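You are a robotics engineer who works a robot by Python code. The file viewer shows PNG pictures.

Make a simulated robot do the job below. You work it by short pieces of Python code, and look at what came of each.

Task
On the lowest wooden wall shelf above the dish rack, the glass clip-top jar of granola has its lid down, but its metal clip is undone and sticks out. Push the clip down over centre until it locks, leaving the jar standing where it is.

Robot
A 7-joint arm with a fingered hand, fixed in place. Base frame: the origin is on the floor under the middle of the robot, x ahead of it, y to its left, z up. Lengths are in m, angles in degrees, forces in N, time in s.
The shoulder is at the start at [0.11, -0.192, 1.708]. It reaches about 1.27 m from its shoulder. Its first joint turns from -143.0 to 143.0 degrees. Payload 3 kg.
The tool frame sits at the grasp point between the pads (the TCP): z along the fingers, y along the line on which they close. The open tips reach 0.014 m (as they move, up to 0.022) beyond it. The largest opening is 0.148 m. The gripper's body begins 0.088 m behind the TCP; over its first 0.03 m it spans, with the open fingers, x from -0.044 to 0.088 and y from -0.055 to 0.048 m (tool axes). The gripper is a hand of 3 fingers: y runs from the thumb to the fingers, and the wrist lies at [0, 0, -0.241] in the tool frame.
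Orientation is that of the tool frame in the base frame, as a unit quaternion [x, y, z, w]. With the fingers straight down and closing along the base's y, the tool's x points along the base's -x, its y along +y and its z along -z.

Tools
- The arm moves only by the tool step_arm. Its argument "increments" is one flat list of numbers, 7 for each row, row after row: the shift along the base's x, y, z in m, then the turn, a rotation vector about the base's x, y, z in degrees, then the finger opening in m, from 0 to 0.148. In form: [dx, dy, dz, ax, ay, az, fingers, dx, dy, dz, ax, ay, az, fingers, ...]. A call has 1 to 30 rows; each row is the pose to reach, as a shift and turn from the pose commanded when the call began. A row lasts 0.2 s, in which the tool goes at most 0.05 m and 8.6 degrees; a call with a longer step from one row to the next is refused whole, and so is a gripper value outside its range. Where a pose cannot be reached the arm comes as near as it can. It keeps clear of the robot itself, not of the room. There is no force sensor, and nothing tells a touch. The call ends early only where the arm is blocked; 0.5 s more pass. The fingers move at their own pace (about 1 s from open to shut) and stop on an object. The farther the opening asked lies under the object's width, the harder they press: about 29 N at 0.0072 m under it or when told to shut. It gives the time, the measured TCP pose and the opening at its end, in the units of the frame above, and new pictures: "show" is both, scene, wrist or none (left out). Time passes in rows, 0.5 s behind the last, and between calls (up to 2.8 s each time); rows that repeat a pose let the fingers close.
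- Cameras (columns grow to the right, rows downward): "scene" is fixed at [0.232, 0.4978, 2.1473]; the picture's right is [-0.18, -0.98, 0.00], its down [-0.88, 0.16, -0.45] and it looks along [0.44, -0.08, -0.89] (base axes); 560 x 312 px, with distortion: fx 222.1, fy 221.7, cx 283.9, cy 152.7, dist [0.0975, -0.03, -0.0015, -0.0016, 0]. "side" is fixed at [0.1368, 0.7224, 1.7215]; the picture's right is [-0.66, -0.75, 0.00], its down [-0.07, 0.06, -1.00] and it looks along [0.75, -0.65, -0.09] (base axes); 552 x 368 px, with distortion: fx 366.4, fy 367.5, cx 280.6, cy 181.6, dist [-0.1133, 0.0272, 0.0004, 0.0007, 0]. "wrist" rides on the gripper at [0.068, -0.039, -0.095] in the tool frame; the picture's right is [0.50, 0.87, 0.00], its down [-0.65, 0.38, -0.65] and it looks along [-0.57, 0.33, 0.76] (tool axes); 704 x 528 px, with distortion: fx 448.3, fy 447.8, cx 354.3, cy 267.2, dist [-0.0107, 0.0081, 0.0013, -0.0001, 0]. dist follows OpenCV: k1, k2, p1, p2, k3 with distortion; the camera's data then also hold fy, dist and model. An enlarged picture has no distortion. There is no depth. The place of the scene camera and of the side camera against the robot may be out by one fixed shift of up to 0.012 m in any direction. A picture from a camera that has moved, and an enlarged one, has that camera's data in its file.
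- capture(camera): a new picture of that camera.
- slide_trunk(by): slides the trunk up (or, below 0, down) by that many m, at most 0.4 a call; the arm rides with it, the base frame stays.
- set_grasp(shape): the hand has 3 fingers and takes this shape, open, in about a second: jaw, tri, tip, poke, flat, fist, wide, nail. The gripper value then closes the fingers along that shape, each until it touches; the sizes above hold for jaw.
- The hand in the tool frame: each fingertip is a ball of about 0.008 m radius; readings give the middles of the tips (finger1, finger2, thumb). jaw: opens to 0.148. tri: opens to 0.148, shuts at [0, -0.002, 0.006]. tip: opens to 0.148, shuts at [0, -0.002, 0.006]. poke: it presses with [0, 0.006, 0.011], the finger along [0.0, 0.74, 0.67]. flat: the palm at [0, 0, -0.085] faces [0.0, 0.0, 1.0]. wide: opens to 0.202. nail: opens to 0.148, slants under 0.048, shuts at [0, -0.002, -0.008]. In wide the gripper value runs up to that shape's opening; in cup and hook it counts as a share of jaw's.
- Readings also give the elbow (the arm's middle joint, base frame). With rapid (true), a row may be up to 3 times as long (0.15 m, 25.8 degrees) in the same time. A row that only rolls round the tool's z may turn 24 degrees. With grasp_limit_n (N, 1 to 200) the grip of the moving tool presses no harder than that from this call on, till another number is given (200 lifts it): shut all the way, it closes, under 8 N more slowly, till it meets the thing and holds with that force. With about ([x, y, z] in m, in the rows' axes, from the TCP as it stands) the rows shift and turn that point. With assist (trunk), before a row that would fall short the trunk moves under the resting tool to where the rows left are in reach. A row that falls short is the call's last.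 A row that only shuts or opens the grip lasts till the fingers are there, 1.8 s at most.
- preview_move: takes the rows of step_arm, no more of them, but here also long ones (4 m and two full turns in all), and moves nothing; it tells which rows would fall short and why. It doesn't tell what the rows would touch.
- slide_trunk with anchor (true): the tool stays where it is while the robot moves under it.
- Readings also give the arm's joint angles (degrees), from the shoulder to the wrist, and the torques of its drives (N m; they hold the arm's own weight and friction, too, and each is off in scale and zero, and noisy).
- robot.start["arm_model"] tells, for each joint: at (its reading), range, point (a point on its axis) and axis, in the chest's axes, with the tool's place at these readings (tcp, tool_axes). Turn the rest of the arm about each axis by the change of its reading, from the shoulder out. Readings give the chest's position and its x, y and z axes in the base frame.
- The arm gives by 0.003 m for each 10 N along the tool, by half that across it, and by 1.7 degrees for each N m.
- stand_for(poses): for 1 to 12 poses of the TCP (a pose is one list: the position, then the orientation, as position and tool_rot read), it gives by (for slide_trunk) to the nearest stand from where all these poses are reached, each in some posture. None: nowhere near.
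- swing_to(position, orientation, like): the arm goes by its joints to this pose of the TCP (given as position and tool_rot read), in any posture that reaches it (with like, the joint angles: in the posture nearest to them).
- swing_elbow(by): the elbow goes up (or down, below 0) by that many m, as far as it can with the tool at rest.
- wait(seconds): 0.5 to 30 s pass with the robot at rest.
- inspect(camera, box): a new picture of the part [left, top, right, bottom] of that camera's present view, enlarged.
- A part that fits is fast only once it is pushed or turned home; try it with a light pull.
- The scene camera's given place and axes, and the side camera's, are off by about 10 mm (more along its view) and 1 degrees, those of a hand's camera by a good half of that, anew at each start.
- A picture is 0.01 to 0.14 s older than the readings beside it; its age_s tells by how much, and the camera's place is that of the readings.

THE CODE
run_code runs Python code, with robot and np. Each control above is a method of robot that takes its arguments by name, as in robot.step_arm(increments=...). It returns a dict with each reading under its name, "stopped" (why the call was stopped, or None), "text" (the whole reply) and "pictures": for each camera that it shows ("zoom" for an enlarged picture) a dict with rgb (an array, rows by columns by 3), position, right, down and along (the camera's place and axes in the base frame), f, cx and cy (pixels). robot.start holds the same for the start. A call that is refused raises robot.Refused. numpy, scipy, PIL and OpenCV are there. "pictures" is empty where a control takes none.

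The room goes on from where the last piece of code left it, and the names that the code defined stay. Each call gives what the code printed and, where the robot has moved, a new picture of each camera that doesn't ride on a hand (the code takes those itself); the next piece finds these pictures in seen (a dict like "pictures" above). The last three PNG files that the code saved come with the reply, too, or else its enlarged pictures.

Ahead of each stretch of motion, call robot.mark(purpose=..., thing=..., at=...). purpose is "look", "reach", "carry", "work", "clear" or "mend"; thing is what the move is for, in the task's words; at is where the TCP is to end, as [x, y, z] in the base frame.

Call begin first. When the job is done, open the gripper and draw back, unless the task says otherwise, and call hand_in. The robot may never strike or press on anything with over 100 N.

Request:
begin()

```text
The code runs in /workdir/runs/start0.
time_s: 0.0
position: [0.7944, -0.29, 1.1367]
tool_rot: [0.001, 1.0, 0.001, -0.002]
width: 0.1479
shape: jaw
fingertips: [[0.0705, 0.0414, 0.0061], [-0.071, 0.0412, 0.0057], [0.0002, -0.0821, 0.0068]]
joint angles: [-33.9, 14.4, 36.2, 14.7, 52.0, -39.4, -90.0]
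joint torques: [-0.07, 15.83, 10.74, 2.65, 0.23, -0.09, -0.12]
elbow: [0.5329, -0.2884, 1.388]
trunk travel left (down, up): [-0.826, 0.064]
chest position: [0.003, -0.0023, 1.6234]
chest axes: [[1.0, 0.0, -0.0019], [0.0, 1.0, 0.0015], [0.0019, -0.0015, 1.0]]
at 0 s; pictures: scene, side
```

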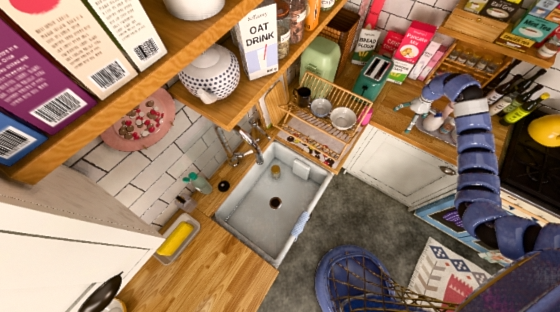

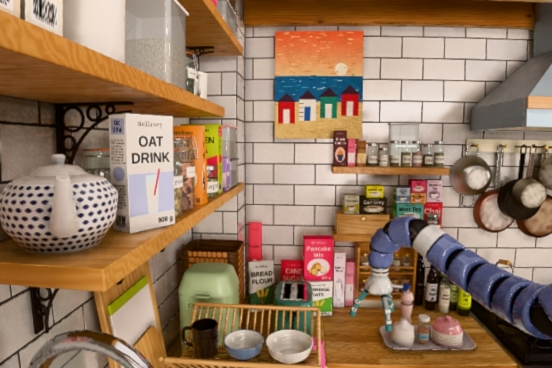

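```python
from PIL import Image
import cv2
print(robot.start.keys())
print(robot.start['arm_model'])
for k,p in robot.start['pictures'].items(): print(k,{a:b for a,b in p.items() if a!='rgb'})
r=robot.inspect(camera='side',box=[150,110,250,230]); z1=r['pictures']['zoom']
print({a:b for a,b in z1.items() if a!='rgb'}, z1['rgb'].shape)
r=robot.inspect(camera='scene',box=[250,0,350,80]); z2=r['pictures']['zoom']
r=robot.capture(camera='wrist'); w=r['pictures']['wrist']
Image.fromarray(z1['rgb']).save('a.png');Image.fromarray(z2['rgb']).save('b.png');Image.fromarray(w['rgb']).save('c.png')
```

```text
dict_keys(['stopped', 'text', 'time_s', 'position', 'tool_rot', 'width', 'shape', 'fingertips', 'joint angles', 'joint torques', 'elbow', 'trunk travel left (down, up)', 'chest position', 'chest axes', 'pictures', 'arm_model'])
{'at': [-33.9, 14.39, 36.15, 14.73, 51.96, -39.37, -90.01], 'range': [[-141.0, 141.0], [-24.0, 37.0], [-36.0, 36.0], [-17.0, 37.0], [-164.0, 164.0], [-39.0, 39.0], [-172.0, 172.0]], 'point': [[0.1068, -0.1895, 0.0856], [0.1554, -0.1575, -0.1462], [0.2635, -0.1417, -0.2509], [0.532, -0.2858, -0.2343], [0.6021, -0.2857, -0.1966], [0.7904, -0.2859, -0.2413], [0.7906, -0.286, -0.3013]], 'axis': [[0.0019, -0.0015, -1.0], [1.6734, -2.4899, 0.0068], [-1.2081, -0.8156, -1.3694], [-1.491, -2.4592, 2.7802], [0.881, 0.0008, 0.4732], [-0.0005, -3.0, 0.0061], [0.0026, -0.002, -1.0]], 'slides': [False, False, False, False, False, False, False], 'tcp': [0.791, -0.2863, -0.482], 'tool_axes': [[-1.0, -0.0001, -0.0026], [-0.0001, 1.0, -0.002], [0.0026, -0.002, -1.0]]}
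scene {'position': array([0.232 , 0.4978, 2.1473]), 'right': array([-0.1799, -0.9837,  0.    ]), 'down': array([-0.8784,  0.1607, -0.4501]), 'along': array([ 0.4428, -0.081 , -0.893 ]), 'f': 222.1, 'cx': 283.9, 'cy': 152.7, 'fy': 221.7, 'dist': array([ 0.0975, -0.03  , -0.0015, -0.0016,  0.    ]), 'model': 'radial', 'age_s': 0.027}
wrist {'position': array([ 0.7252, -0.3262,  1.2332]), 'right': array([-5.00e-01,  8.66e-01,  8.00e-04]), 'down': array([0.656 , 0.3781, 0.6532]), 'along': array([ 0.5653,  0.3271, -0.7572]), 'f': 448.3, 'cx': 354.3, 'cy': 267.2, 'fy': 447.8, 'dist': array([-0.0107,  0.0081,  0.0013, -0.0001,  0.    ]), 'model': 'radial', 'age_s': 0.055}
side {'position': array([0.1368, 0.7224, 1.7215]), 'right': array([-0.6562, -0.7546,  0.    ]), 'down': array([-0.0712,  0.0619, -0.9955]), 'along': array([ 0.7513, -0.6532, -0.0944]), 'f': 366.4, 'cx': 280.6, 'cy': 181.6, 'fy': 367.5, 'dist': array([-0.1133,  0.0272,  0.0004,  0.0007,  0.    ]), 'model': 'radial', 'age_s': 0.033}
{'position': array([0.1368, 0.7224, 1.7215]), 'right': array([-0.6562, -0.7546,  0.    ]), 'down': array([-0.0712,  0.0619, -0.9955]), 'along': array([ 0.7513, -0.6532, -0.0944]), 'f': 1119.6, 'cx': 526.3, 'cy': 222.3, 'age_s': 0.033} (372, 552, 3)
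at 0 s; pictures: a.png, b.png, c.png
```

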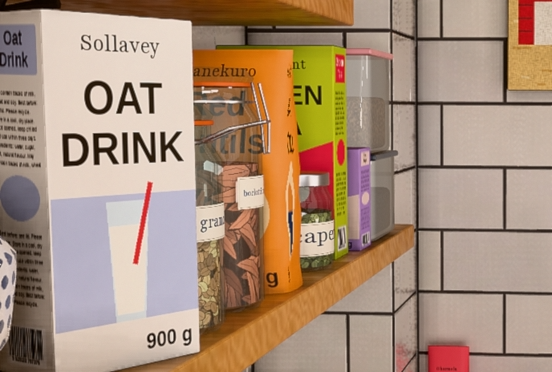

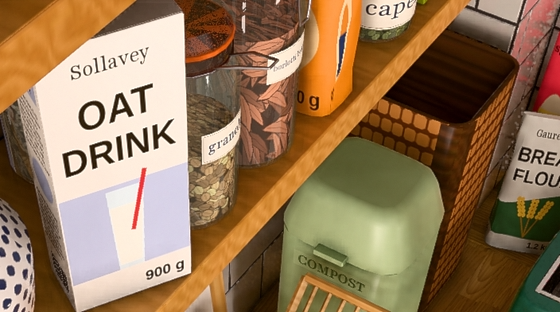

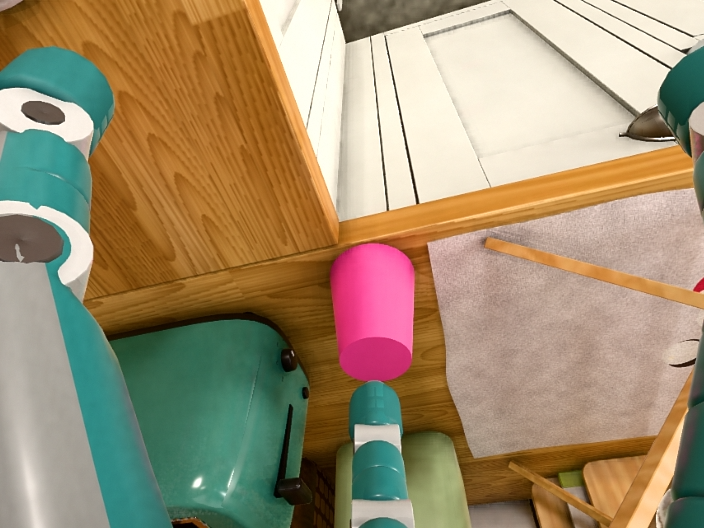

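```python
r=robot.inspect(camera='side',box=[160,130,215,175]); z1=r['pictures']['zoom']
print({a:b for a,b in z1.items() if a!='rgb'}, z1['rgb'].shape)
r=robot.inspect(camera='scene',box=[265,0,325,45]); z2=r['pictures']['zoom']
print({a:b for a,b in z2.items() if a!='rgb'}, z2['rgb'].shape)
def up(a,s=2): return Image.fromarray(a).resize((a.shape[1]*s,a.shape[0]*s),Image.LANCZOS)
up(z1['rgb']).save('a.png');up(z2['rgb']).save('b.png')
```

```text
{'position': array([0.1368, 0.7224, 1.7215]), 'right': array([-0.6562, -0.7546,  0.    ]), 'down': array([-0.0712,  0.0619, -0.9955]), 'along': array([ 0.7513, -0.6532, -0.0944]), 'f': 2989.4, 'cx': 1044.2, 'cy': 426.3, 'age_s': 0.033} (372, 552, 3)
{'position': array([0.232 , 0.4978, 2.1473]), 'right': array([-0.1799, -0.9837,  0.    ]), 'down': array([-0.8784,  0.1607, -0.4501]), 'along': array([ 0.4428, -0.081 , -0.893 ]), 'f': 1656.7, 'cx': 198.4, 'cy': 1097.1, 'age_s': 0.027} (312, 560, 3)
at 0 s; pictures: a.png, b.png
```

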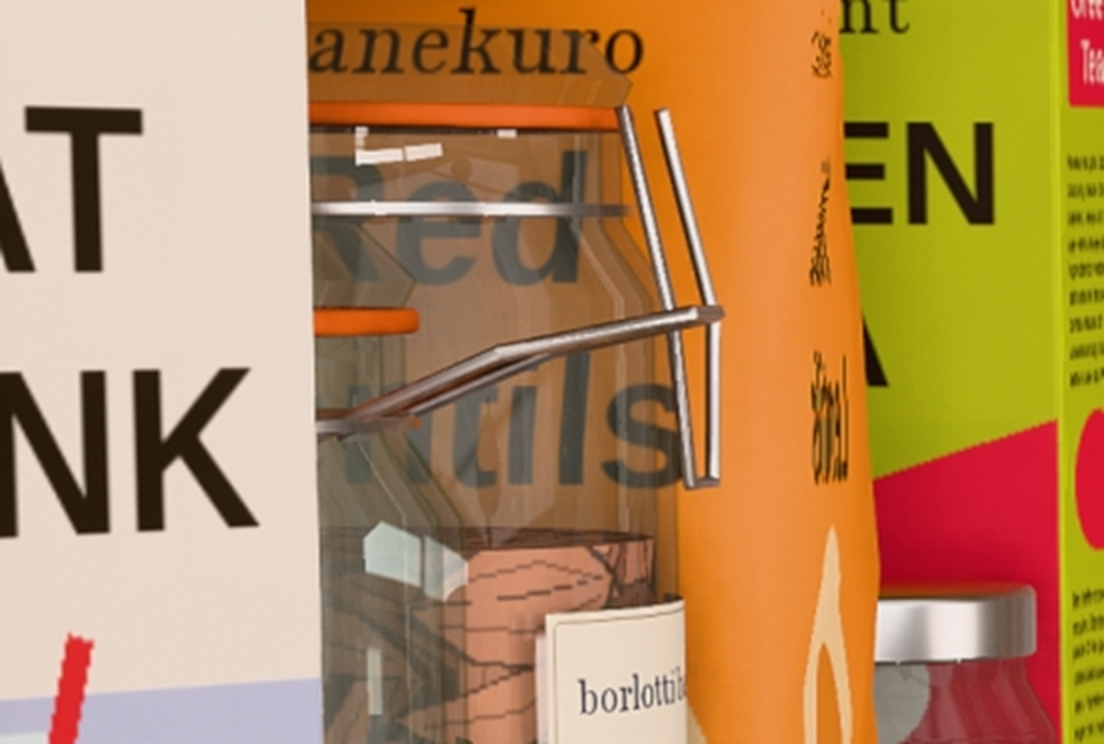

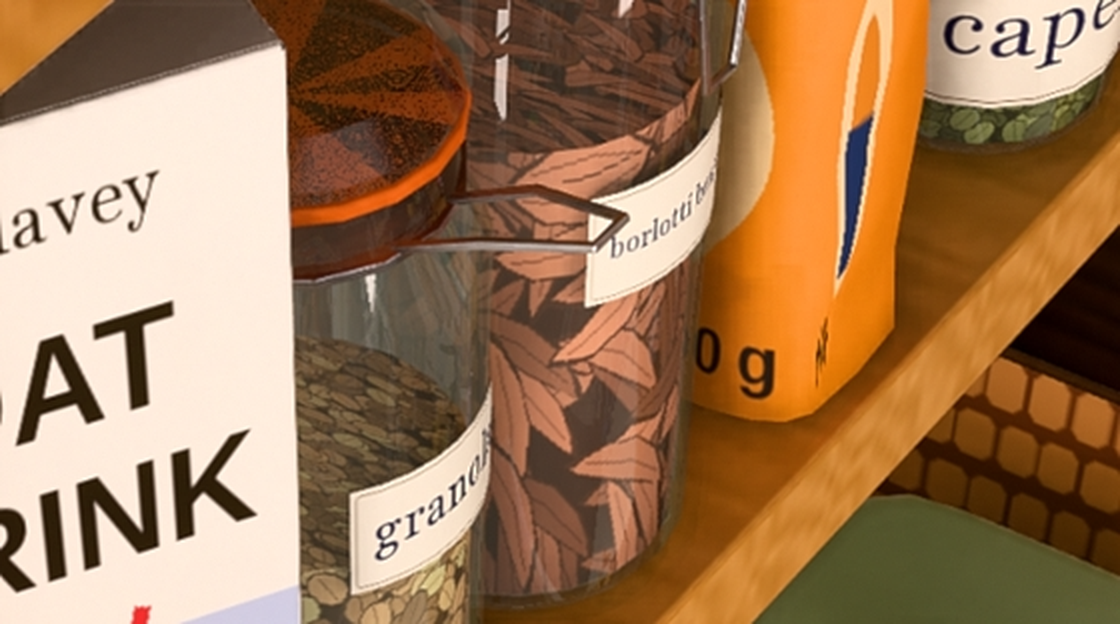

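```python
def ray(p,u,v):
    if 'dist' in p and p.get('dist') is not None:
        K=np.array([[p['f'],0,p['cx']],[0,p.get('fy',p['f']),p['cy']],[0,0,1]])
        x,y=cv2.undistortPoints(np.array([[[u,v]]],float),K,np.array(p['dist'],float))[0,0]
    else: x,y=(u-p['cx'])/p['f'],(v-p['cy'])/p['f']
    d=np.array(p['along'])+x*np.array(p['right'])+y*np.array(p['down'])
    return np.array(p['position'],float),d/np.linalg.norm(d)
def tri(*rs):
    A=np.zeros((3,3));b=np.zeros(3)
    for o,d in rs:
        M=np.eye(3)-np.outer(d,d);A+=M;b+=M@o
    X=np.linalg.solve(A,b)
    return X,[round(float(np.linalg.norm(np.cross(X-o,d))),4) for o,d in rs]
def proj(p,X):
    d=np.array(X)-p['position'];x,y,z=d@p['right'],d@p['down'],d@p['along']
    if 'dist' in p:
        K=np.array([[p['f'],0,p['cx']],[0,p.get('fy',p['f']),p['cy']],[0,0,1]])
        return cv2.projectPoints(np.array([[x,y,z]]),np.zeros(3),np.zeros(3),K,np.array(p['dist'],float))[0][0,0]
    return np.array([p['cx']+p['f']*x/z,p['cy']+p['f']*y/z])
np.set_printoptions(precision=4,suppress=True)
S1,C1=z1,z2
for n,a,b in [('tipnear',(700,315),(597,247)),('tipfar',(720,312),(626,215)),('bendnear',(497,352),(505,245)),('bendfar',(545,358),(530,188)),('pivnear',(335,428),(400,248)),('pivfar',(410,410),(455,198)),('bean lever near',(690,485),(712,85)),('bean far',(716,483),(733,68))]:
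    print(n,tri(ray(z1,a[0]/2,a[1]/2),ray(z2,b[0]/2,b[1]/2)))
r=robot.inspect(camera='side',box=[90,90,260,260]); z3=r['pictures']['zoom']
r=robot.inspect(camera='scene',box=[210,0,370,110]); z4=r['pictures']['zoom']
up(z3['rgb']).save('a.png');up(z4['rgb']).save('b.png')
```

```text
tipnear (array([0.8742, 0.3349, 1.719 ]), [0.0041, 0.0041])
tipfar (array([0.883 , 0.3271, 1.7193]), [0.0039, 0.0039])
bendnear (array([0.8904, 0.3535, 1.7129]), [0.001, 0.001])
bendfar (array([0.905 , 0.3424, 1.713 ]), [0.0041, 0.0041])
pivnear (array([0.9065, 0.3713, 1.7033]), [0.0027, 0.0027])
pivfar (array([0.9164, 0.3566, 1.7057]), [0.0037, 0.0037])
bean lever near (array([0.9666, 0.2877, 1.6926]), [0.0037, 0.0037])
bean far (array([0.9711, 0.2815, 1.6928]), [0.0042, 0.0042])
at 0 s; pictures: a.png, b.png
```

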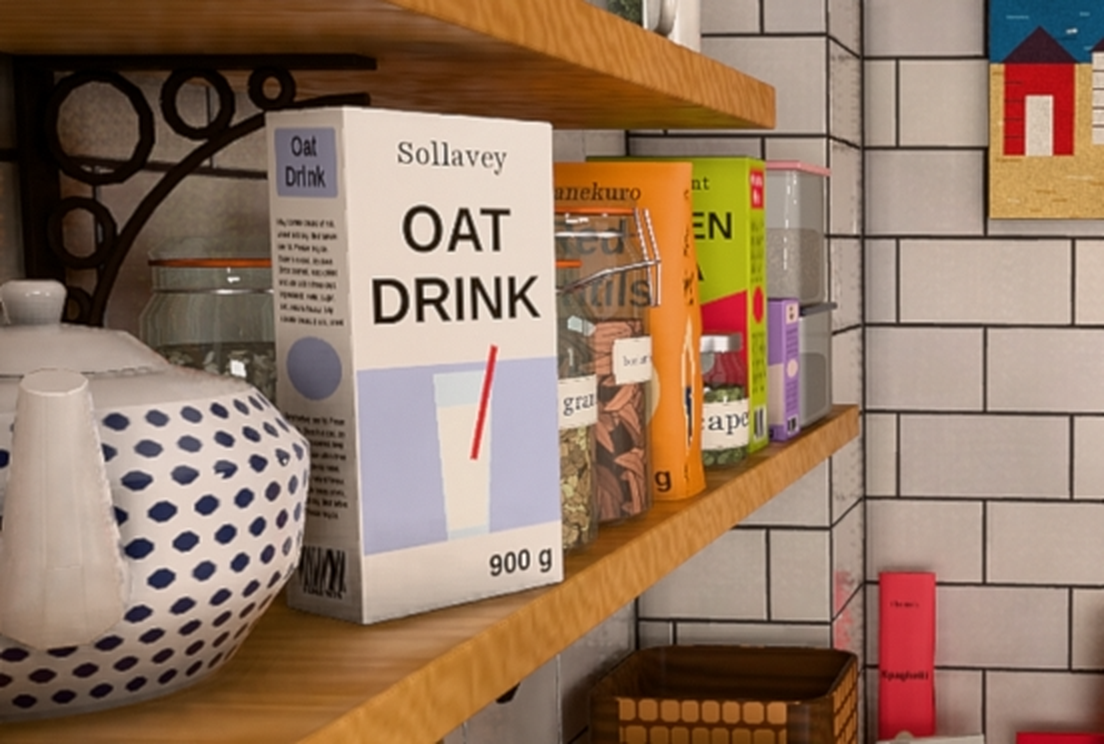

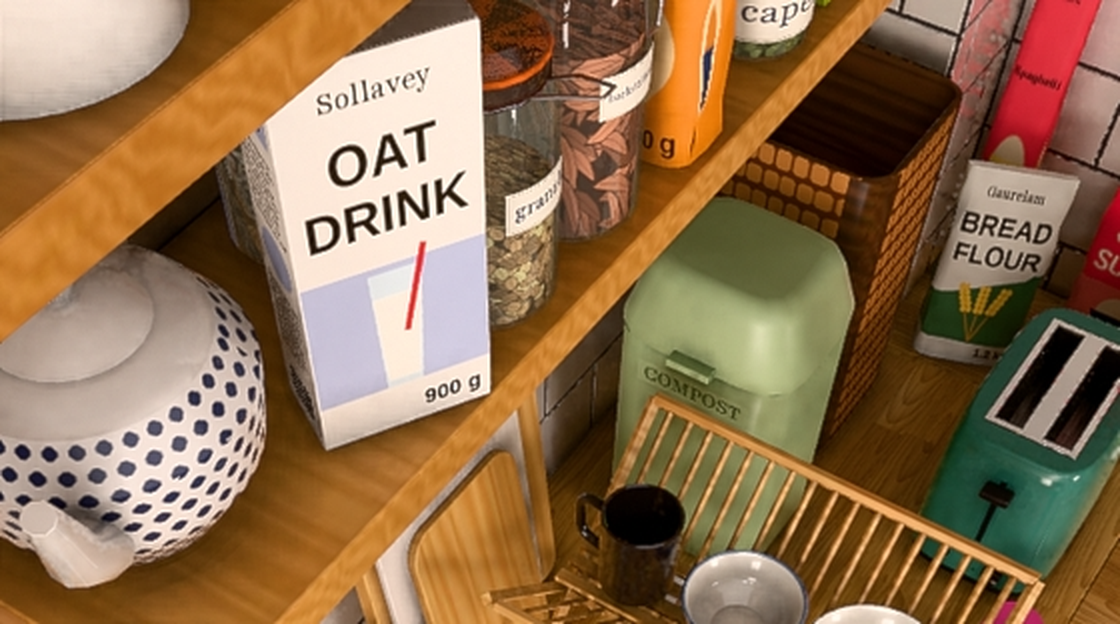

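```python
for n,a,b in [('oat bl',(363,624),(326,449)),('oat br',(563,582),(490,395)),('oat tr',(551,124),(478,18)),('straw top',(493,346),(422,242)),('straw bot',(473,459),(408,329)),('lentil corner',(705,490),(722,140)),('label tl',(556,378),(505,200))]:
    print(n,tri(ray(z3,a[0]/2,a[1]/2),ray(z4,b[0]/2,b[1]/2)))
def onz(p,u,v,z):
    o,d=ray(p,u,v);return o+d*(z-o[2])/d[2]
for z in (1.57,1.58,1.59):
  print(z)
  for uv in [(290,610),(490,400),(700,165),(860,5)]: print(' sc',onz(z4,uv[0]/2,uv[1]/2,z))
  for uv in [(290,742),(565,585),(857,405)]: print(' si',onz(z3,uv[0]/2,uv[1]/2,z))
```

```text
oat bl (array([0.8158, 0.5071, 1.5645]), [0.003, 0.003])
oat br (array([0.8412, 0.4045, 1.5644]), [0.0032, 0.0032])
oat tr (array([0.8429, 0.404 , 1.7846]), [0.0038, 0.0038])
straw top (array([0.833 , 0.439 , 1.6809]), [0.0032, 0.0032])
straw bot (array([0.8304, 0.451 , 1.6297]), [0.003, 0.003])
lentil corner (array([1.0472, 0.2085, 1.5659]), [0.0028, 0.0028])
label tl (array([0.8849, 0.3858, 1.6604]), [0.0037, 0.0037])
1.57
 sc [0.6992 0.5421 1.57  ]
 sc [0.8338 0.4085 1.57  ]
 sc [1.0214 0.2332 1.57  ]
 sc [1.1756 0.0746 1.57  ]
 si [0.6413 0.5837 1.57  ]
 si [0.8031 0.4177 1.57  ]
 si [ 1.4199 -0.1814  1.57  ]
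1.58
 sc [0.6911 0.5414 1.58  ]
 sc [0.8234 0.4101 1.58  ]
 sc [1.0077 0.2378 1.58  ]
 sc [1.1593 0.082  1.58  ]
 si [0.608  0.5929 1.58  ]
 si [0.7591 0.4378 1.58  ]
 si [ 1.3352 -0.1218  1.58  ]
1.59
 sc [0.683  0.5406 1.59  ]
 sc [0.813  0.4116 1.59  ]
 sc [0.994  0.2424 1.59  ]
 sc [1.1429 0.0893 1.59  ]
 si [0.5747 0.602  1.59  ]
 si [0.7151 0.458  1.59  ]
 si [ 1.2505 -0.0621  1.59  ]
at 0 s; pictures: none, as the robot has not moved
```

```python
from scipy.spatial.transform import Rotation as R, Slerp
# upper shelf edge
e=np.array([0.714,-0.70,0]);e/=np.linalg.norm(e); nin=np.array([-e[1],e[0],0]); Z=np.array([0,0,1.])
print(e,nin)
def onplane(p,u,v,P,n):
    o,d=ray(p,u,v);return o+d*((P-o)@n)/(d@n)
E0=np.array([0.839,0.408,1.565])
print('upper shelf end lower corner', onplane(z3,775/2,127/2,E0,nin), 'lower shelf end',onplane(z3,857/2,405/2,E0,nin))
for z in (1.82,1.84,1.86):
    a=onz(z4,0,340/2,z);b=onz(z4,410/2,0,z);c=onz(z3,775/2,127/2,z);d=onz(z3,400/2,5/2,z)
    print(z,[(round((q-E0)@nin,3),round((q-E0)@e,3)) for q in (a,b,c,d)])
st=robot.start
p0=np.array(st['position']);R0=R.from_quat(st['tool_rot'])
def Rt(pitch=0,yaw=0):
    M=R.from_matrix(np.c_[e,-Z,nin])
    return R.from_rotvec(Z*np.radians(yaw))*R.from_rotvec(-e*np.radians(pitch))*M
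print(Rt(10).as_matrix())
tip=np.array([0.8786,0.331,1.719])
p1=tip-nin*0.10+Z*0.03
def path(p0,R0,p1,R1,n,w=0.148,ease=True):
    rv=(R1*R0.inv()).as_rotvec(degrees=True);rows=[]
    for i in range(1,n+1):
        t=i/n; s=(0.5*t+0.5*(3*t*t-2*t**3)) if ease else t
        rows+=list((p1-p0)*s)+list(rv*s)+[w]
    return [float(x) for x in rows]
for pit in (0,15):
    print((Rt(pit)*R0.inv()).as_rotvec(degrees=True),np.linalg.norm(p1-p0))
    print(robot.preview_move(increments=path(p0,R0,p1,Rt(pit),25))['text'])
    print(robot.stand_for(poses=[list(map(float,p1))+list(map(float,Rt(pit).as_quat())),list(map(float,tip+nin*0.03-Z*0.07))+list(map(float,Rt(pit).as_quat()))])['text'])
```

```text
[ 0.7141 -0.7001  0.    ] [0.7001 0.7141 0.    ]
upper shelf end lower corner [1.2118 0.0425 1.8234] lower shelf end [ 1.4922 -0.2324  1.5615]
1.82 [(np.float64(-0.0), np.float64(-0.29)), (np.float64(-0.0), np.float64(-0.048)), (np.float64(-0.009), np.float64(0.481)), (np.float64(0.014), np.float64(-0.111))]
1.84 [(np.float64(-0.022), np.float64(-0.302)), (np.float64(-0.022), np.float64(-0.076)), (np.float64(0.044), np.float64(0.725)), (np.float64(0.071), np.float64(0.013))]
1.86 [(np.float64(-0.044), np.float64(-0.315)), (np.float64(-0.044), np.float64(-0.103)), (np.float64(0.096), np.float64(0.969)), (np.float64(0.128), np.float64(0.137))]
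[[ 0.7141 -0.1216  0.6894]
 [-0.7001 -0.124   0.7032]
 [ 0.     -0.9848 -0.1736]]
[ -41.3248 -101.4701  101.3502] 0.822900286072528
would fall short: row 1, 2, 3 (row 1: joint 3, 6 at its end (1 is at the shoulder); short by 0.01 m and 2.0 degrees; another posture of the arm reaches the last pose; with assist the robot looks for a place from which the rows are in reach)
fingertips at the last pose, as now bent (base frame): [[0.863, 0.216, 1.71], [0.762, 0.315, 1.709], [0.812, 0.265, 1.832]]
by: 0.0
[-34.9523 -85.9718 111.8515] 0.822900286072528
would fall short: row 1, 2, 3, 4, 5, 6, 7, 25 (row 1: joint 3, 6 at its end (1 is at the shoulder); short by 0.011 m and 2.0 degrees; another posture of the arm reaches the last pose; with assist the robot looks for a place from which the rows are in reach)
fingertips at the last pose, as now bent (base frame): [[0.856, 0.208, 1.709], [0.754, 0.307, 1.709], [0.827, 0.28, 1.828]]
by: 0.0
at 0 s; pictures: scene, side
```

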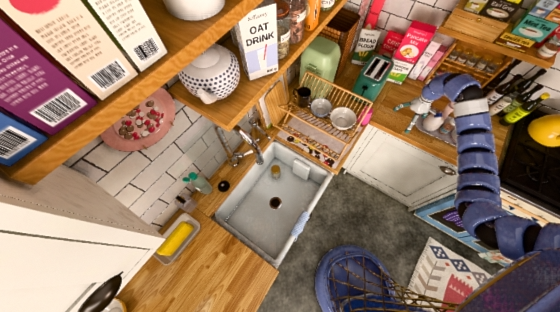

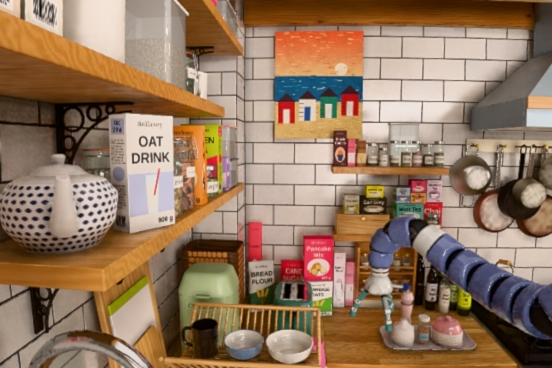

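```python
def rows_from(poses,p0,R0,w=0.148):
    out=[]
    for p,Rr in poses:
        out+=list(np.array(p)-p0)+list((Rr*R0.inv()).as_rotvec(degrees=True))+[w]
    return [float(x) for x in out]
def bez(ps,t):
    ps=[np.array(p,float) for p in ps]
    while len(ps)>1: ps=[a*(1-t)+b*t for a,b in zip(ps[:-1],ps[1:])]
    return ps[0]
def curve(p0,R0,ctrl,R1,n,rpow=1.0):
    sl=Slerp([0,1],R.concatenate([R0,R1]));out=[]
    for i in range(1,n+1):
        t=i/n; s=0.5*t+0.5*(3*t*t-2*t**3)
        out.append((bez([p0]+ctrl,s),sl(min(1,1-(1-s)**rpow))))
    return out
def steps(poses,p0,R0):
    P=[(p0,R0)]+poses
    return max(np.linalg.norm(a[0]-b[0]) for a,b in zip(P[:-1],P[1:])),max(np.degrees((a[1]*b[1].inv()).magnitude()) for a,b in zip(P[:-1],P[1:]))
for yaw in (0,):
  for pit in (0,10):
    for c in ([0.80,-0.29,1.45],[0.9,-0.2,1.4],[0.88,-0.29,1.4],[0.8,-0.1,1.5]):
        ps=curve(p0,R0,[c,p1],Rt(pit,yaw),26,1.2)
        ps2=ps+[(tip+Z*0.015,Rt(pit,yaw)),(tip+nin*0.03-Z*0.07,Rt(pit,yaw))]
        print(pit,c,np.round(steps(ps,p0,R0),3),robot.preview_move(increments=rows_from(ps2,p0,R0))['text'].split('\n')[0])
```

```text
0 [0.8, -0.29, 1.45] [0.044 7.647] would fall short: row 2, 27, 28 (row 2: joint 3, 6 at its end (1 is at the shoulder); short by 0.004 m and 1.0 degrees; another posture of the arm reaches the last pose; with assist the robot looks for a place from which the rows are in reach)
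0 [0.9, -0.2, 1.4] [0.043 7.647] would fall short: row 27, 28 (row 27: joint 7 at its end (1 is at the shoulder); short by 0.079 m and 0.0 degrees; another posture of the arm reaches the last pose; with assist the robot looks for a place from which the rows are in reach)
0 [0.88, -0.29, 1.4] [0.045 7.647] would fall short: row 27, 28 (row 27: joint 7 at its end (1 is at the shoulder); short by 0.08 m and 0.0 degrees; another posture of the arm reaches the last pose; with assist the robot looks for a place from which the rows are in reach)
0 [0.8, -0.1, 1.5] [0.04  7.647] would fall short: row 2, 27, 28 (row 2: joint 3, 6 at its end (1 is at the shoulder); short by 0.023 m and 4.0 degrees; another posture of the arm reaches the last pose; with assist the robot looks for a place from which the rows are in reach)
10 [0.8, -0.29, 1.45] [0.044 7.511] would fall short: row 27, 28 (row 27: joint 7 at its end (1 is at the shoulder); short by 0.099 m and 0.0 degrees; another posture of the arm reaches the last pose; with assist the robot looks for a place from which the rows are in reach)
10 [0.9, -0.2, 1.4] [0.043 7.511] would fall short: row 27, 28 (row 27: joint 7 at its end (1 is at the shoulder); short by 0.099 m and 0.0 degrees; another posture of the arm reaches the last pose; with assist the robot looks for a place from which the rows are in reach)
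10 [0.88, -0.29, 1.4] [0.045 7.511] would fall short: row 27, 28 (row 27: joint 7 at its end (1 is at the shoulder); short by 0.099 m and 0.0 degrees; another posture of the arm reaches the last pose; with assist the robot looks for a place from which the rows are in reach)
10 [0.8, -0.1, 1.5] [0.04  7.511] would fall short: row 1, 2, 3, 4, 27, 28 (row 1: joint 3, 6 at its end (1 is at the shoulder); short by 0.01 m and 2.0 degrees; another posture of the arm reaches the last pose; with assist the robot looks for a place from which the rows are in reach)
at 0 s; pictures: scene, side
```

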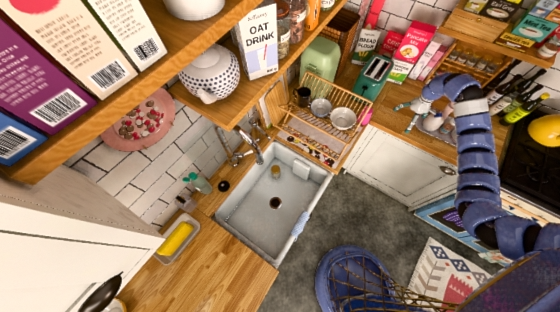

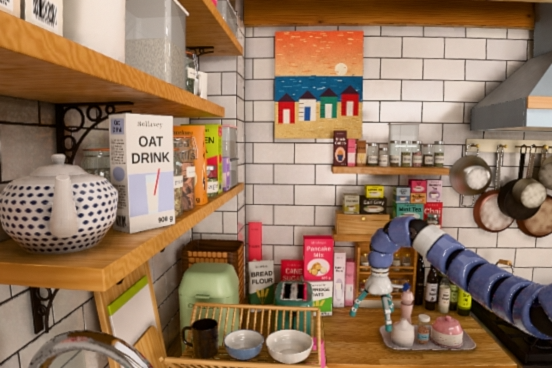

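```python
from scipy.optimize import least_squares
am=robot.start['arm_model'];q0=np.array(am['at']);rng=np.array(am['range']);PT=np.array(am['point']);AX=np.array(am['axis'])
CH=np.array(st['chest position']);CA=np.array(st['chest axes']).T
def fk(q,dz=0):
    Rr=R.identity();t=np.zeros(3);pts=[]
    for i in range(7):
        pts.append(CH+CA@(Rr.apply(PT[i])+t)+Z*dz)
        Ri=R.from_rotvec(AX[i]*np.radians(q[i]-q0[i]));ti=PT[i]-Ri.apply(PT[i])
        t=Rr.apply(ti)+t;Rr=Rr*Ri
    p=CH+CA@(Rr.apply(am['tcp'])+t)+Z*dz
    return p,R.from_matrix(CA@Rr.as_matrix()@np.array(am['tool_axes']).T),np.array(pts)
print(fk(q0)[0],fk(q0)[1].as_quat())
def ik(p,Rr,qi,dz=0,wreg=0.002):
    mid=rng.mean(1);hw=(rng[:,1]-rng[:,0])/2
    def f(q):
        a,b,_=fk(q,dz);return np.r_[a-p,0.3*(b*Rr.inv()).as_rotvec(),wreg*((q-mid)/hw)**3]
    s=least_squares(f,np.clip(qi,rng[:,0]+.01,rng[:,1]-.01),bounds=(rng[:,0],rng[:,1]))
    return s.x,np.linalg.norm(s.fun[:6])
rs=np.random.default_rng(0)
for name,p in (('stand',p1),('end',tip+nin*0.03-Z*0.07)):
    sols=[]
    for k in range(25):
        q,er=ik(p,Rt(0),rs.uniform(rng[:,0],rng[:,1]))
        if er<0.002 and not any(np.abs(q-s).max()<8 for s in sols): sols.append(q)
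    print(name)
    for q in sols: print(np.round(q,1),fk(q)[2][3])
```

```text
[ 0.7931 -0.2879  1.1395] [-0.      1.     -0.0002  0.0004]
stand
[ -67.    26.7   22.8   10.5 -140.4   12.9  -25.1] [0.5012 0.092  1.531 ]
[   7.4   36.3  -30.2   -3.6 -118.8   -2.2  -44.7] [ 0.4227 -0.032   1.6767]
[ -47.7   26.7   20.    25.6   37.2  -29.9 -172. ] [ 0.5707 -0.0261  1.5269]
end
[ -51.9   29.5    5.7    1.1 -117.1    1.9  -62.4] [0.4887 0.1238 1.5794]
[-51.6  31.7  16.8   5.3  49.2 -12.5 134.3] [0.5338 0.0153 1.6246]
at 0 s; pictures: none, as the robot has not moved
```

```python
def Rt(pitch=0,yaw=0,roll=0):
    M=R.from_matrix(np.c_[e,-Z,nin])
    return R.from_rotvec(Z*np.radians(yaw))*R.from_rotvec(-e*np.radians(pitch))*M*R.from_rotvec([0,0,np.radians(roll)])
r=None
for yaw in (-20,-10,0,10,20):
  for pit in (0,15):
   for roll in (0,20):
        Rr=Rt(pit,yaw,roll)
        ps=curve(p0,R0,[[0.88,-0.25,1.42],p1],Rr,24,1.2)
        ps2=ps+[((p1+tip)/2,Rr),(tip+Z*0.015,Rr),(tip-Z*0.04,Rr),(tip+nin*0.03-Z*0.07,Rr)]
        r=robot.preview_move(increments=rows_from(ps2,p0,R0))
        print(yaw,pit,roll,r['text'].split('\n')[0][:130])
print(r.keys())
```

```text
-20 0 0 every row is in reach
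-20 0 20 every row is in reach
-20 15 0 would fall short: row 26, 27 (row 26: joint 7 at its end (1 is at the shoulder); short by 0.044 m and 0.0 degrees; another posture
-20 15 20 every row is in reach
-10 0 0 would fall short: row 26, 27, 28 (row 26: joint 7 at its end (1 is at the shoulder); short by 0.022 m and 0.0 degrees; another pos
-10 0 20 every row is in reach
-10 15 0 would fall short: row 25, 26, 27, 28 (row 25: joint 7 at its end (1 is at the shoulder); short by 0.019 m and 0.0 degrees; another
-10 15 20 every row is in reach
0 0 0 would fall short: row 25, 26, 27, 28 (row 25: joint 7 at its end (1 is at the shoulder); short by 0.027 m and 0.0 degrees; another
0 0 20 every row is in reach
0 15 0 would fall short: row 24, 25, 26, 27, 28 (row 24: joint 7 at its end (1 is at the shoulder); short by 0.01 m and 1.0 degrees; anot
0 15 20 every row is in reach
10 0 0 would fall short: row 23, 24, 25, 26, 27, 28 (row 23: joint 7 at its end (1 is at the shoulder); short by 0.034 m and 3.0 degrees;
10 0 20 would fall short: row 26, 27, 28 (row 26: joint 7 at its end (1 is at the shoulder); short by 0.01 m and 0.0 degrees; another post
10 15 0 would fall short: row 22, 23, 24, 25, 26, 27, 28 (row 22: joint 7 at its end (1 is at the shoulder); short by 0.019 m and 2.0 degr
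10 15 20 would fall short: row 28 (row 28: joint 7 at its end (1 is at the shoulder); short by 0.032 m and 0.0 degrees; another posture of 
20 0 0 would fall short: row 20, 21, 22, 23, 24, 25, 26, 27, 28 (row 20: joint 7 at its end (1 is at the shoulder); short by 0.011 m and 
20 0 20 would fall short: row 25, 26, 27, 28 (row 25: joint 7 at its end (1 is at the shoulder); short by 0.038 m and 0.0 degrees; another
20 15 0 would fall short: row 20, 21, 22, 23, 24, 25, 26, 27, 28 (row 20: joint 7 at its end (1 is at the shoulder); short by 0.025 m and 
20 15 20 would fall short: row 25, 26, 27, 28 (row 25: joint 7 at its end (1 is at the shoulder); short by 0.021 m and 0.0 degrees; another
dict_keys(['stopped', 'text', 'would fall short', 'fingertips at the last pose, as now bent (base frame)', 'pictures'])
at 0 s; pictures: scene, side
```

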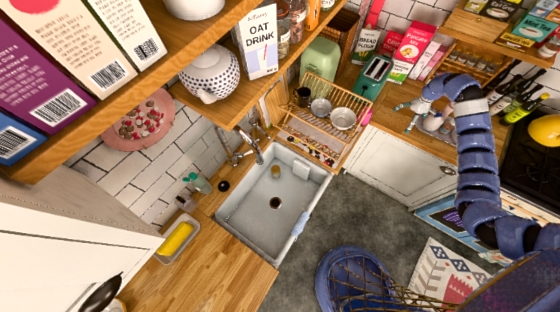

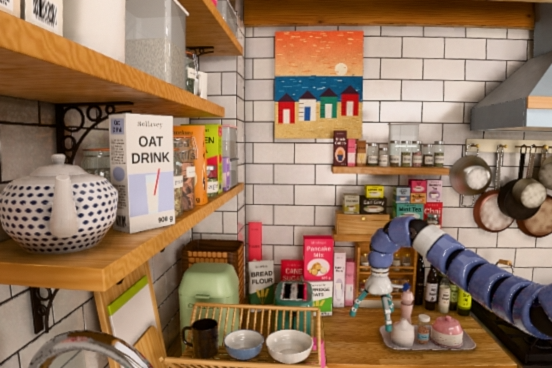

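```python
robot.mark(purpose='reach',thing='metal clip of the granola jar',at=[float(x) for x in p1])
r=robot.set_grasp(shape='poke');print(r['text'])
w=robot.capture(camera='wrist')['pictures']['wrist']
zz=robot.inspect(camera='side',box=[330,230,440,340])['pictures']['zoom']
Image.fromarray(w['rgb']).save('a.png');up(zz['rgb']).save('b.png')
```

```text
time_s: 1.6
position: [0.7939, -0.2898, 1.1365]
tool_rot: [0.001, 1.0, 0.002, -0.002]
width: 0.0
shape: poke
fingertips: [[0.0151, 0.0095, -0.0296], [-0.0153, 0.0085, -0.0302], [0.0001, 0.0018, 0.0066]]
joint angles: [-33.9, 14.4, 36.2, 14.7, 52.1, -39.4, -90.0]
joint torques: [-0.06, 16.01, 10.21, 2.34, 0.12, -0.08, -0.05]
elbow: [0.5326, -0.2888, 1.3867]
trunk travel left (down, up): [-0.826, 0.064]
chest position: [0.003, -0.0023, 1.6234]
chest axes: [[1.0, 0.0, -0.0019], [0.0, 1.0, 0.0015], [0.0019, -0.0015, 1.0]]
at 2 s; pictures: scene, side, a.png, b.png
```

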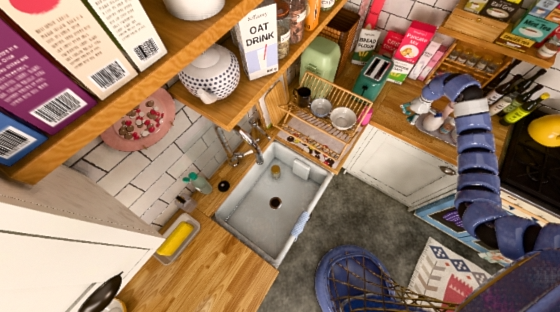

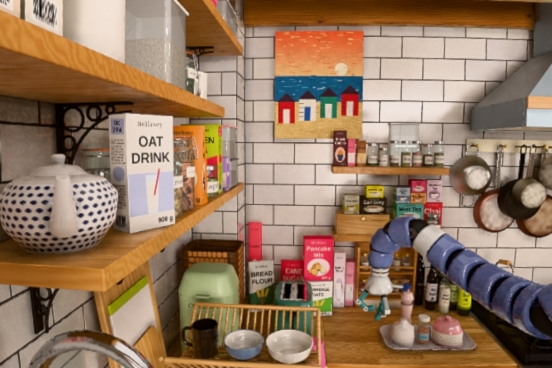

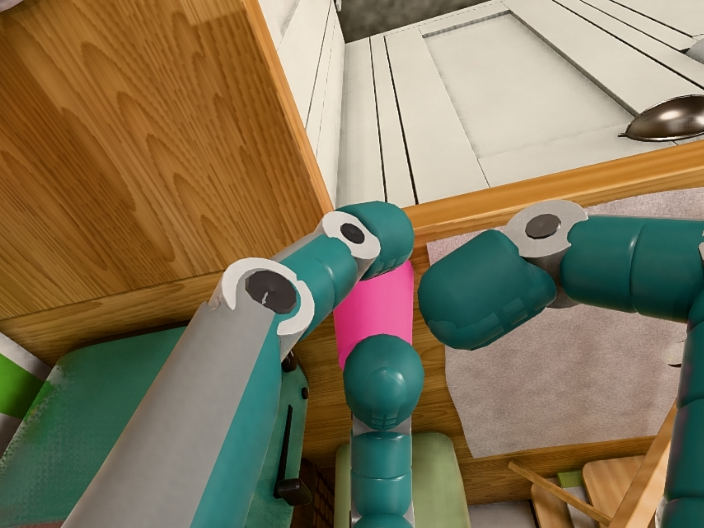

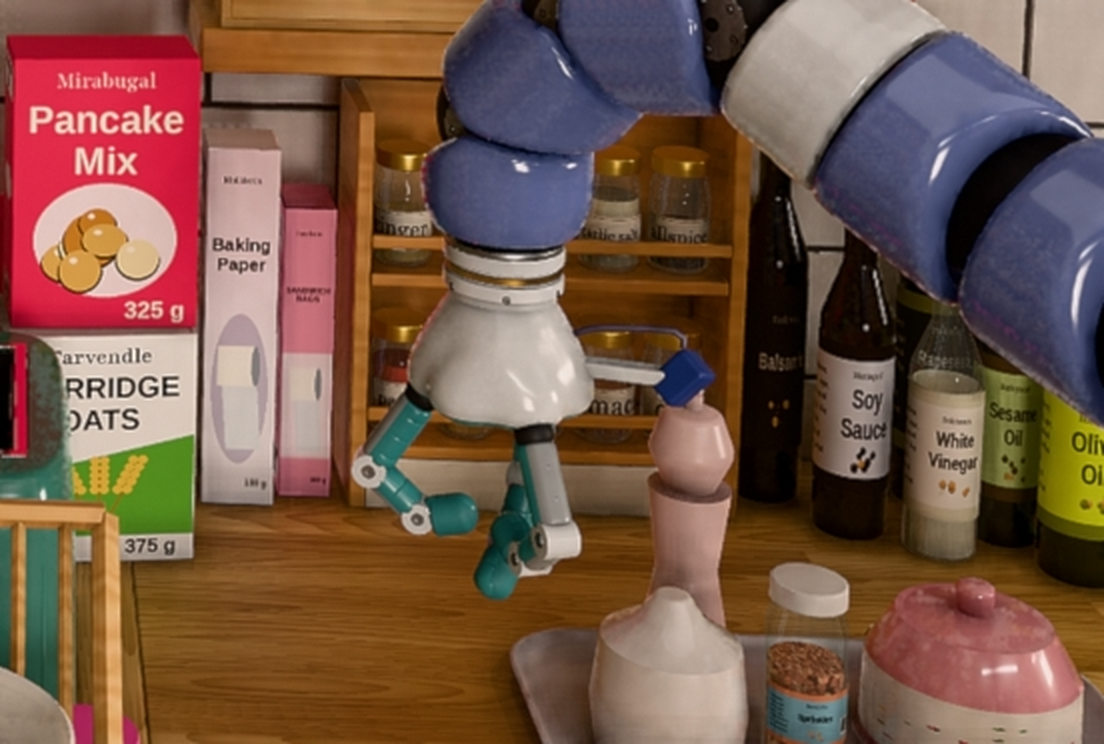

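```python
st=r;p0=np.array(st['position']);R0=R.from_quat(st['tool_rot'])
p1=tip-nin*0.08+Z*0.035
for (pit,yaw,roll) in [(10,-12,20),(8,-15,18),(5,-15,15)]:
  RW=Rt(pit,yaw,roll)
  print('finger dir (e,n,z)',np.c_[e,nin,Z].T@RW.apply([0,.74,.67]))
  for extra in (0,-10):
    Rr=Rt(pit,yaw,roll+extra)
    ps=curve(p0,R0,[[0.86,-0.24,1.43],p1-nin*0.06],RW,1,1.2)
    ps=curve(p0,R0,[[0.86,-0.24,1.43],p1-nin*0.10-Z*0.02,p1],RW,25,1.2)
    ps2=ps+[((p1+tip)/2,Rr),(tip+Z*0.015,Rr),(tip-Z*0.04,Rr),(tip+nin*0.03-Z*0.07,Rr)]
    print(pit,yaw,roll,extra,np.round(steps(ps,p0,R0),3),robot.preview_move(increments=rows_from(ps2,p0,R0))['text'].split('\n')[0][:150])
for p,_ in ps[::3]: print(p, round((p-E0)@nin,3))
```

```text
finger dir (e,n,z) [-0.1355  0.5799 -0.8012]
10 -12 20 0 [0.052 6.595] would fall short: row 1, 2, 3, 4, 5, 6, 7, 8, 9, 10, 11, 12 (row 1: joint 3, 6 at its end (1 is at the shoulder); short by 0.012 m and 2.0 degrees; an
10 -12 20 -10 [0.052 6.595] would fall short: row 1, 2, 3, 4, 5, 6, 7, 8, 9, 10, 11, 12 (row 1: joint 3, 6 at its end (1 is at the shoulder); short by 0.012 m and 2.0 degrees; an
finger dir (e,n,z) [-0.0745  0.6054 -0.7902]
8 -15 18 0 [0.052 6.608] would fall short: row 1, 2, 3, 4, 5, 6, 7, 8, 9, 10, 11, 12, 13 (row 1: joint 3, 6 at its end (1 is at the shoulder); short by 0.012 m and 2.0 degrees
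8 -15 18 -10 [0.052 6.608] would fall short: row 1, 2, 3, 4, 5, 6, 7, 8, 9, 10, 11, 12, 13 (row 1: joint 3, 6 at its end (1 is at the shoulder); short by 0.012 m and 2.0 degrees
finger dir (e,n,z) [-0.0284  0.6341 -0.7705]
5 -15 15 0 [0.052 6.788] would fall short: row 1, 2, 3, 4, 5, 6, 7, 8, 9, 10, 11, 12 (row 1: joint 3, 6 at its end (1 is at the shoulder); short by 0.012 m and 2.0 degrees; an
5 -15 15 -10 [0.052 6.788] would fall short: row 1, 2, 3, 4, 5, 6, 7, 8, 9, 10, 11, 12 (row 1: joint 3, 6 at its end (1 is at the shoulder); short by 0.012 m and 2.0 degrees; an
[ 0.7981 -0.2859  1.1562] -0.524
[ 0.8103 -0.2585  1.2371] -0.496
[ 0.8163 -0.1992  1.3419] -0.449
[ 0.8135 -0.1077  1.4564] -0.386
[0.8053 0.0028 1.5648] -0.313
[0.7986 0.111  1.6532] -0.24
[0.7994 0.1968 1.713 ] -0.179
[0.809  0.2501 1.7439] -0.134
[0.8226 0.2739 1.754 ] -0.107
at 2 s; pictures: scene, side
```

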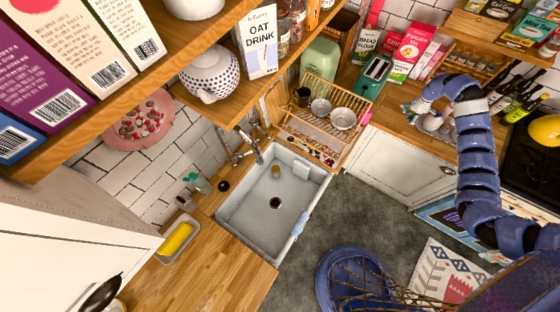

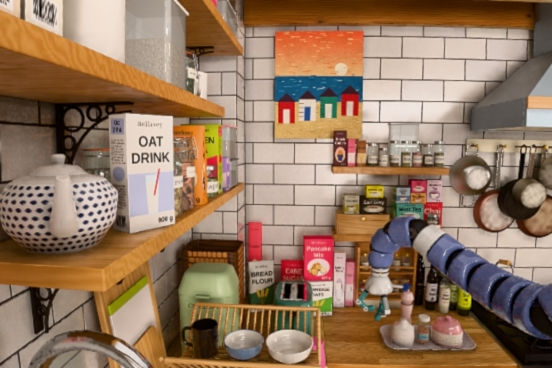

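```python
for (pit,yaw,roll) in [(8,-15,18)]:
  RW=Rt(pit,yaw,roll)
  for c1,rp in [([0.88,-0.25,1.30],1.5),([0.9,-0.25,1.33],1.4),([0.9,-0.25,1.30],1.3),([0.92,-0.25,1.35],1.3)]:
   for extra in (0,-10):
    Rr=Rt(pit,yaw,roll+extra)
    ps=curve(p0,R0,[c1,p1-nin*0.04-Z*0.03+e*0.04,p1],RW,26,rp)
    ps2=ps+[((p1+tip)/2,Rr),(tip+Z*0.015,Rr),(tip-Z*0.04,Rr),(tip+nin*0.03-Z*0.07,Rr)]
    print(c1,rp,extra,np.round(steps(ps,p0,R0),3),robot.preview_move(increments=rows_from(ps2,p0,R0))['text'].split('\n')[0][:150])
for p,_ in ps[::3]: print(p, round((p-E0)@nin,3))
```

```text
[0.88, -0.25, 1.3] 1.5 0 [0.053 6.993] every row is in reach
[0.88, -0.25, 1.3] 1.5 -10 [0.053 6.993] every row is in reach
[0.9, -0.25, 1.33] 1.4 0 [0.052 6.779] every row is in reach
[0.9, -0.25, 1.33] 1.4 -10 [0.052 6.779] every row is in reach
[0.9, -0.25, 1.3] 1.3 0 [0.053 6.559] every row is in reach
[0.9, -0.25, 1.3] 1.3 -10 [0.053 6.559] every row is in reach
[0.92, -0.25, 1.35] 1.3 0 [0.052 6.559] every row is in reach
[0.92, -0.25, 1.35] 1.3 -10 [0.052 6.559] every row is in reach
[ 0.8017 -0.2867  1.1504] -0.522
[ 0.8275 -0.2627  1.2112] -0.487
[ 0.8486 -0.2082  1.2983] -0.433
[ 0.8582 -0.1216  1.4038] -0.365
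[ 0.8557 -0.0143  1.5141] -0.29
[0.8455 0.0942 1.6131] -0.22
[0.8339 0.1836 1.6878] -0.164
[0.8258 0.2419 1.7326] -0.128
[0.8228 0.2697 1.7516] -0.11
at 2 s; pictures: scene, side
```

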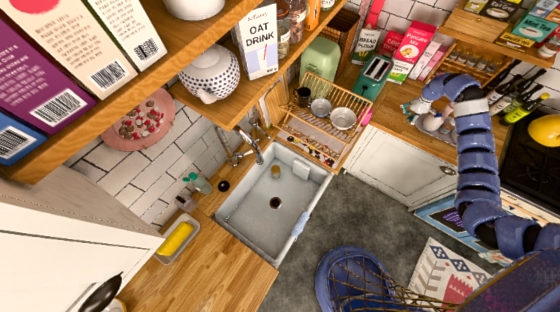

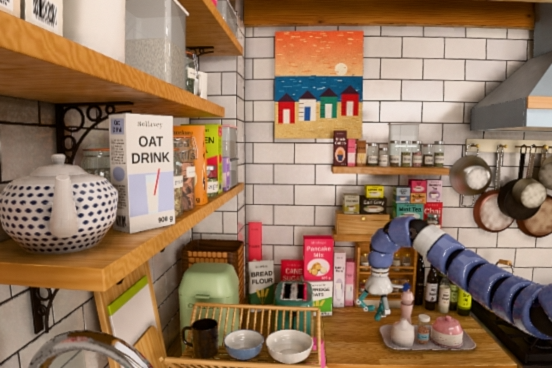

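```python
RW=Rt(8,-15,18)
ps=curve(p0,R0,[[0.89,-0.25,1.31],p1-nin*0.04-Z*0.03+e*0.04,p1],RW,29,1.4)
print(steps(ps,p0,R0))
rows=rows_from(ps,p0,R0)
pv=robot.preview_move(increments=rows)['text'];print(pv)
if pv.startswith('every'):
    robot.mark(purpose='reach',thing='metal clip of the granola jar',at=[float(x) for x in p1])
    r=robot.step_arm(increments=rows,show='wrist');print(r['text'])
    cmdp,cmdR=p1.copy(),RW
    W1=r['pictures']['wrist'];rd1=r
    Image.fromarray(W1['rgb']).save('a.png')
    S2=robot.inspect(camera='side',box=[150,110,260,200])['pictures']['zoom'];up(S2['rgb']).save('b.png')
```

```text
(np.float64(0.04723948890138372), np.float64(6.079270888123246))
every row is in reach
fingertips at the last pose, as now bent (base frame): [[0.801, 0.249, 1.747], [0.788, 0.274, 1.756], [0.827, 0.279, 1.753]]
time_s: 8.7
position: [0.822, 0.2751, 1.7551]
tool_rot: [-0.587, 0.47, -0.232, 0.617]
width: 0.0
shape: poke
fingertips: [[0.0174, 0.0088, -0.0326], [-0.0164, 0.01, -0.0334], [0.0, 0.0009, 0.0058]]
joint angles: [-57.3, 23.3, 28.4, 24.9, 29.6, -29.2, -148.2]
joint torques: [0.07, 19.67, 3.69, 1.65, -0.41, 1.03, -0.08]
elbow: [0.5195, 0.0276, 1.5588]
joints allow a turn about the tool's z of: [340.0, -20.0]
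trunk travel left (down, up): [-0.826, 0.064]
chest position: [0.0022, -0.001, 1.6205]
chest axes: [[1.0, 0.0, -0.0017], [0.0, 1.0, 0.0002], [0.0017, -0.0002, 1.0]]
at 9 s; pictures: scene, side, a.png, b.png
```

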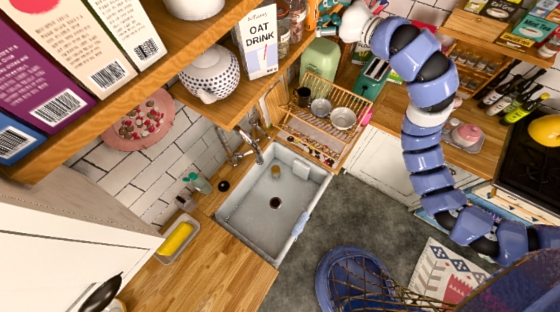

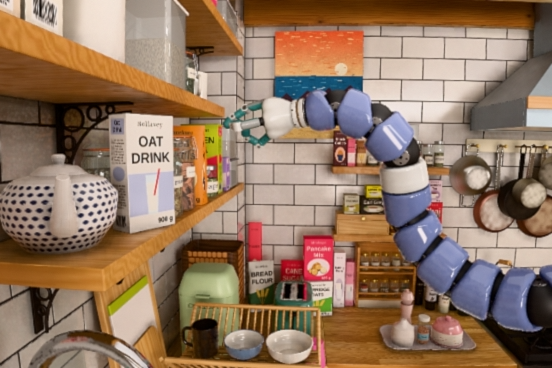

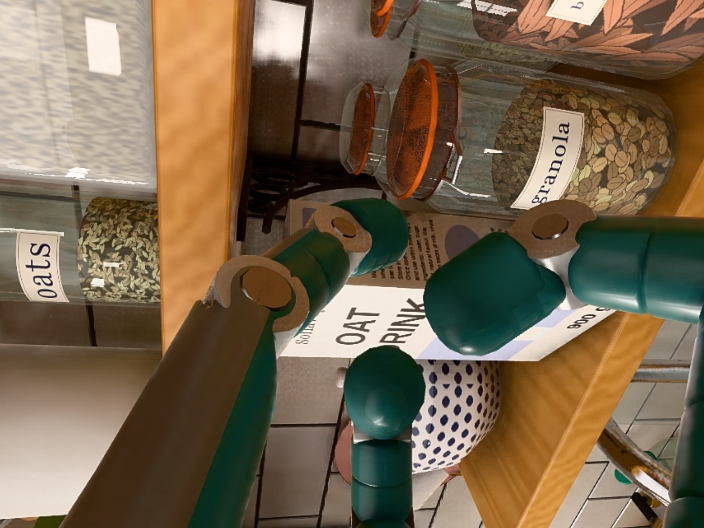

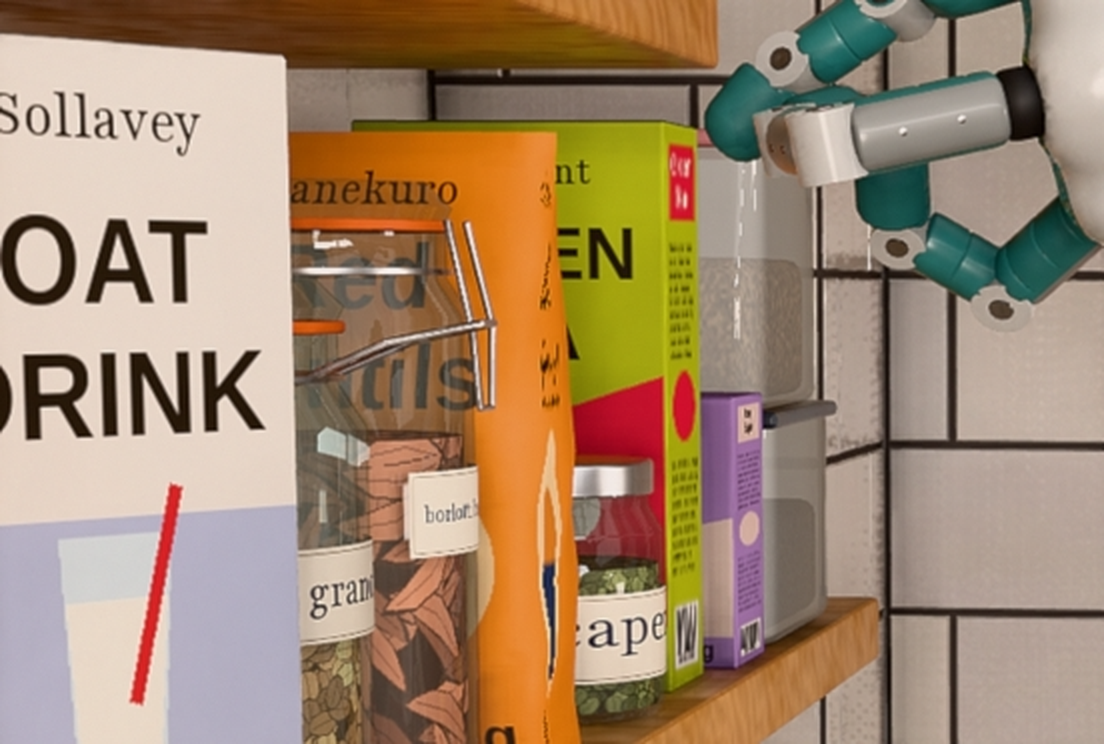

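```python
W1z=robot.inspect(camera='wrist',box=[370,50,560,220])['pictures']['zoom']
C2=robot.inspect(camera='scene',box=[268,0,358,55])['pictures']['zoom']
def tipw(r,i=2): return np.array(r['position'])+R.from_quat(r['tool_rot']).apply(r['fingertips'][i])
for i in range(3): print(tipw(rd1,i),'side',proj(S2,tipw(rd1,i))*2,'scene',proj(C2,tipw(rd1,i))*2,'wrist',proj(W1,tipw(rd1,i)))
print('tip in wrist zoom',proj(W1z,tip)*2,proj(W1z,[0.911,0.364,1.7045])*2)
up(W1z['rgb']).save('a.png');up(C2['rgb']).save('b.png')
```

```text
[0.7997 0.2458 1.7457] side [899.3962 219.9065] scene [836.5655 249.9422] wrist [435.9977 309.9011]
[0.7835 0.274  1.7551] side [847.2954 180.0463] scene [746.2642 269.2694] wrist [356.9587 397.0777]
[0.8267 0.2782 1.7535] side [742.6095 190.8167] scene [678.7799 162.6381] wrist [357.6519 238.9046]
tip in wrist zoom [315.2868 796.1678] [328.6838 666.7835]
at 9 s; pictures: a.png, b.png
```

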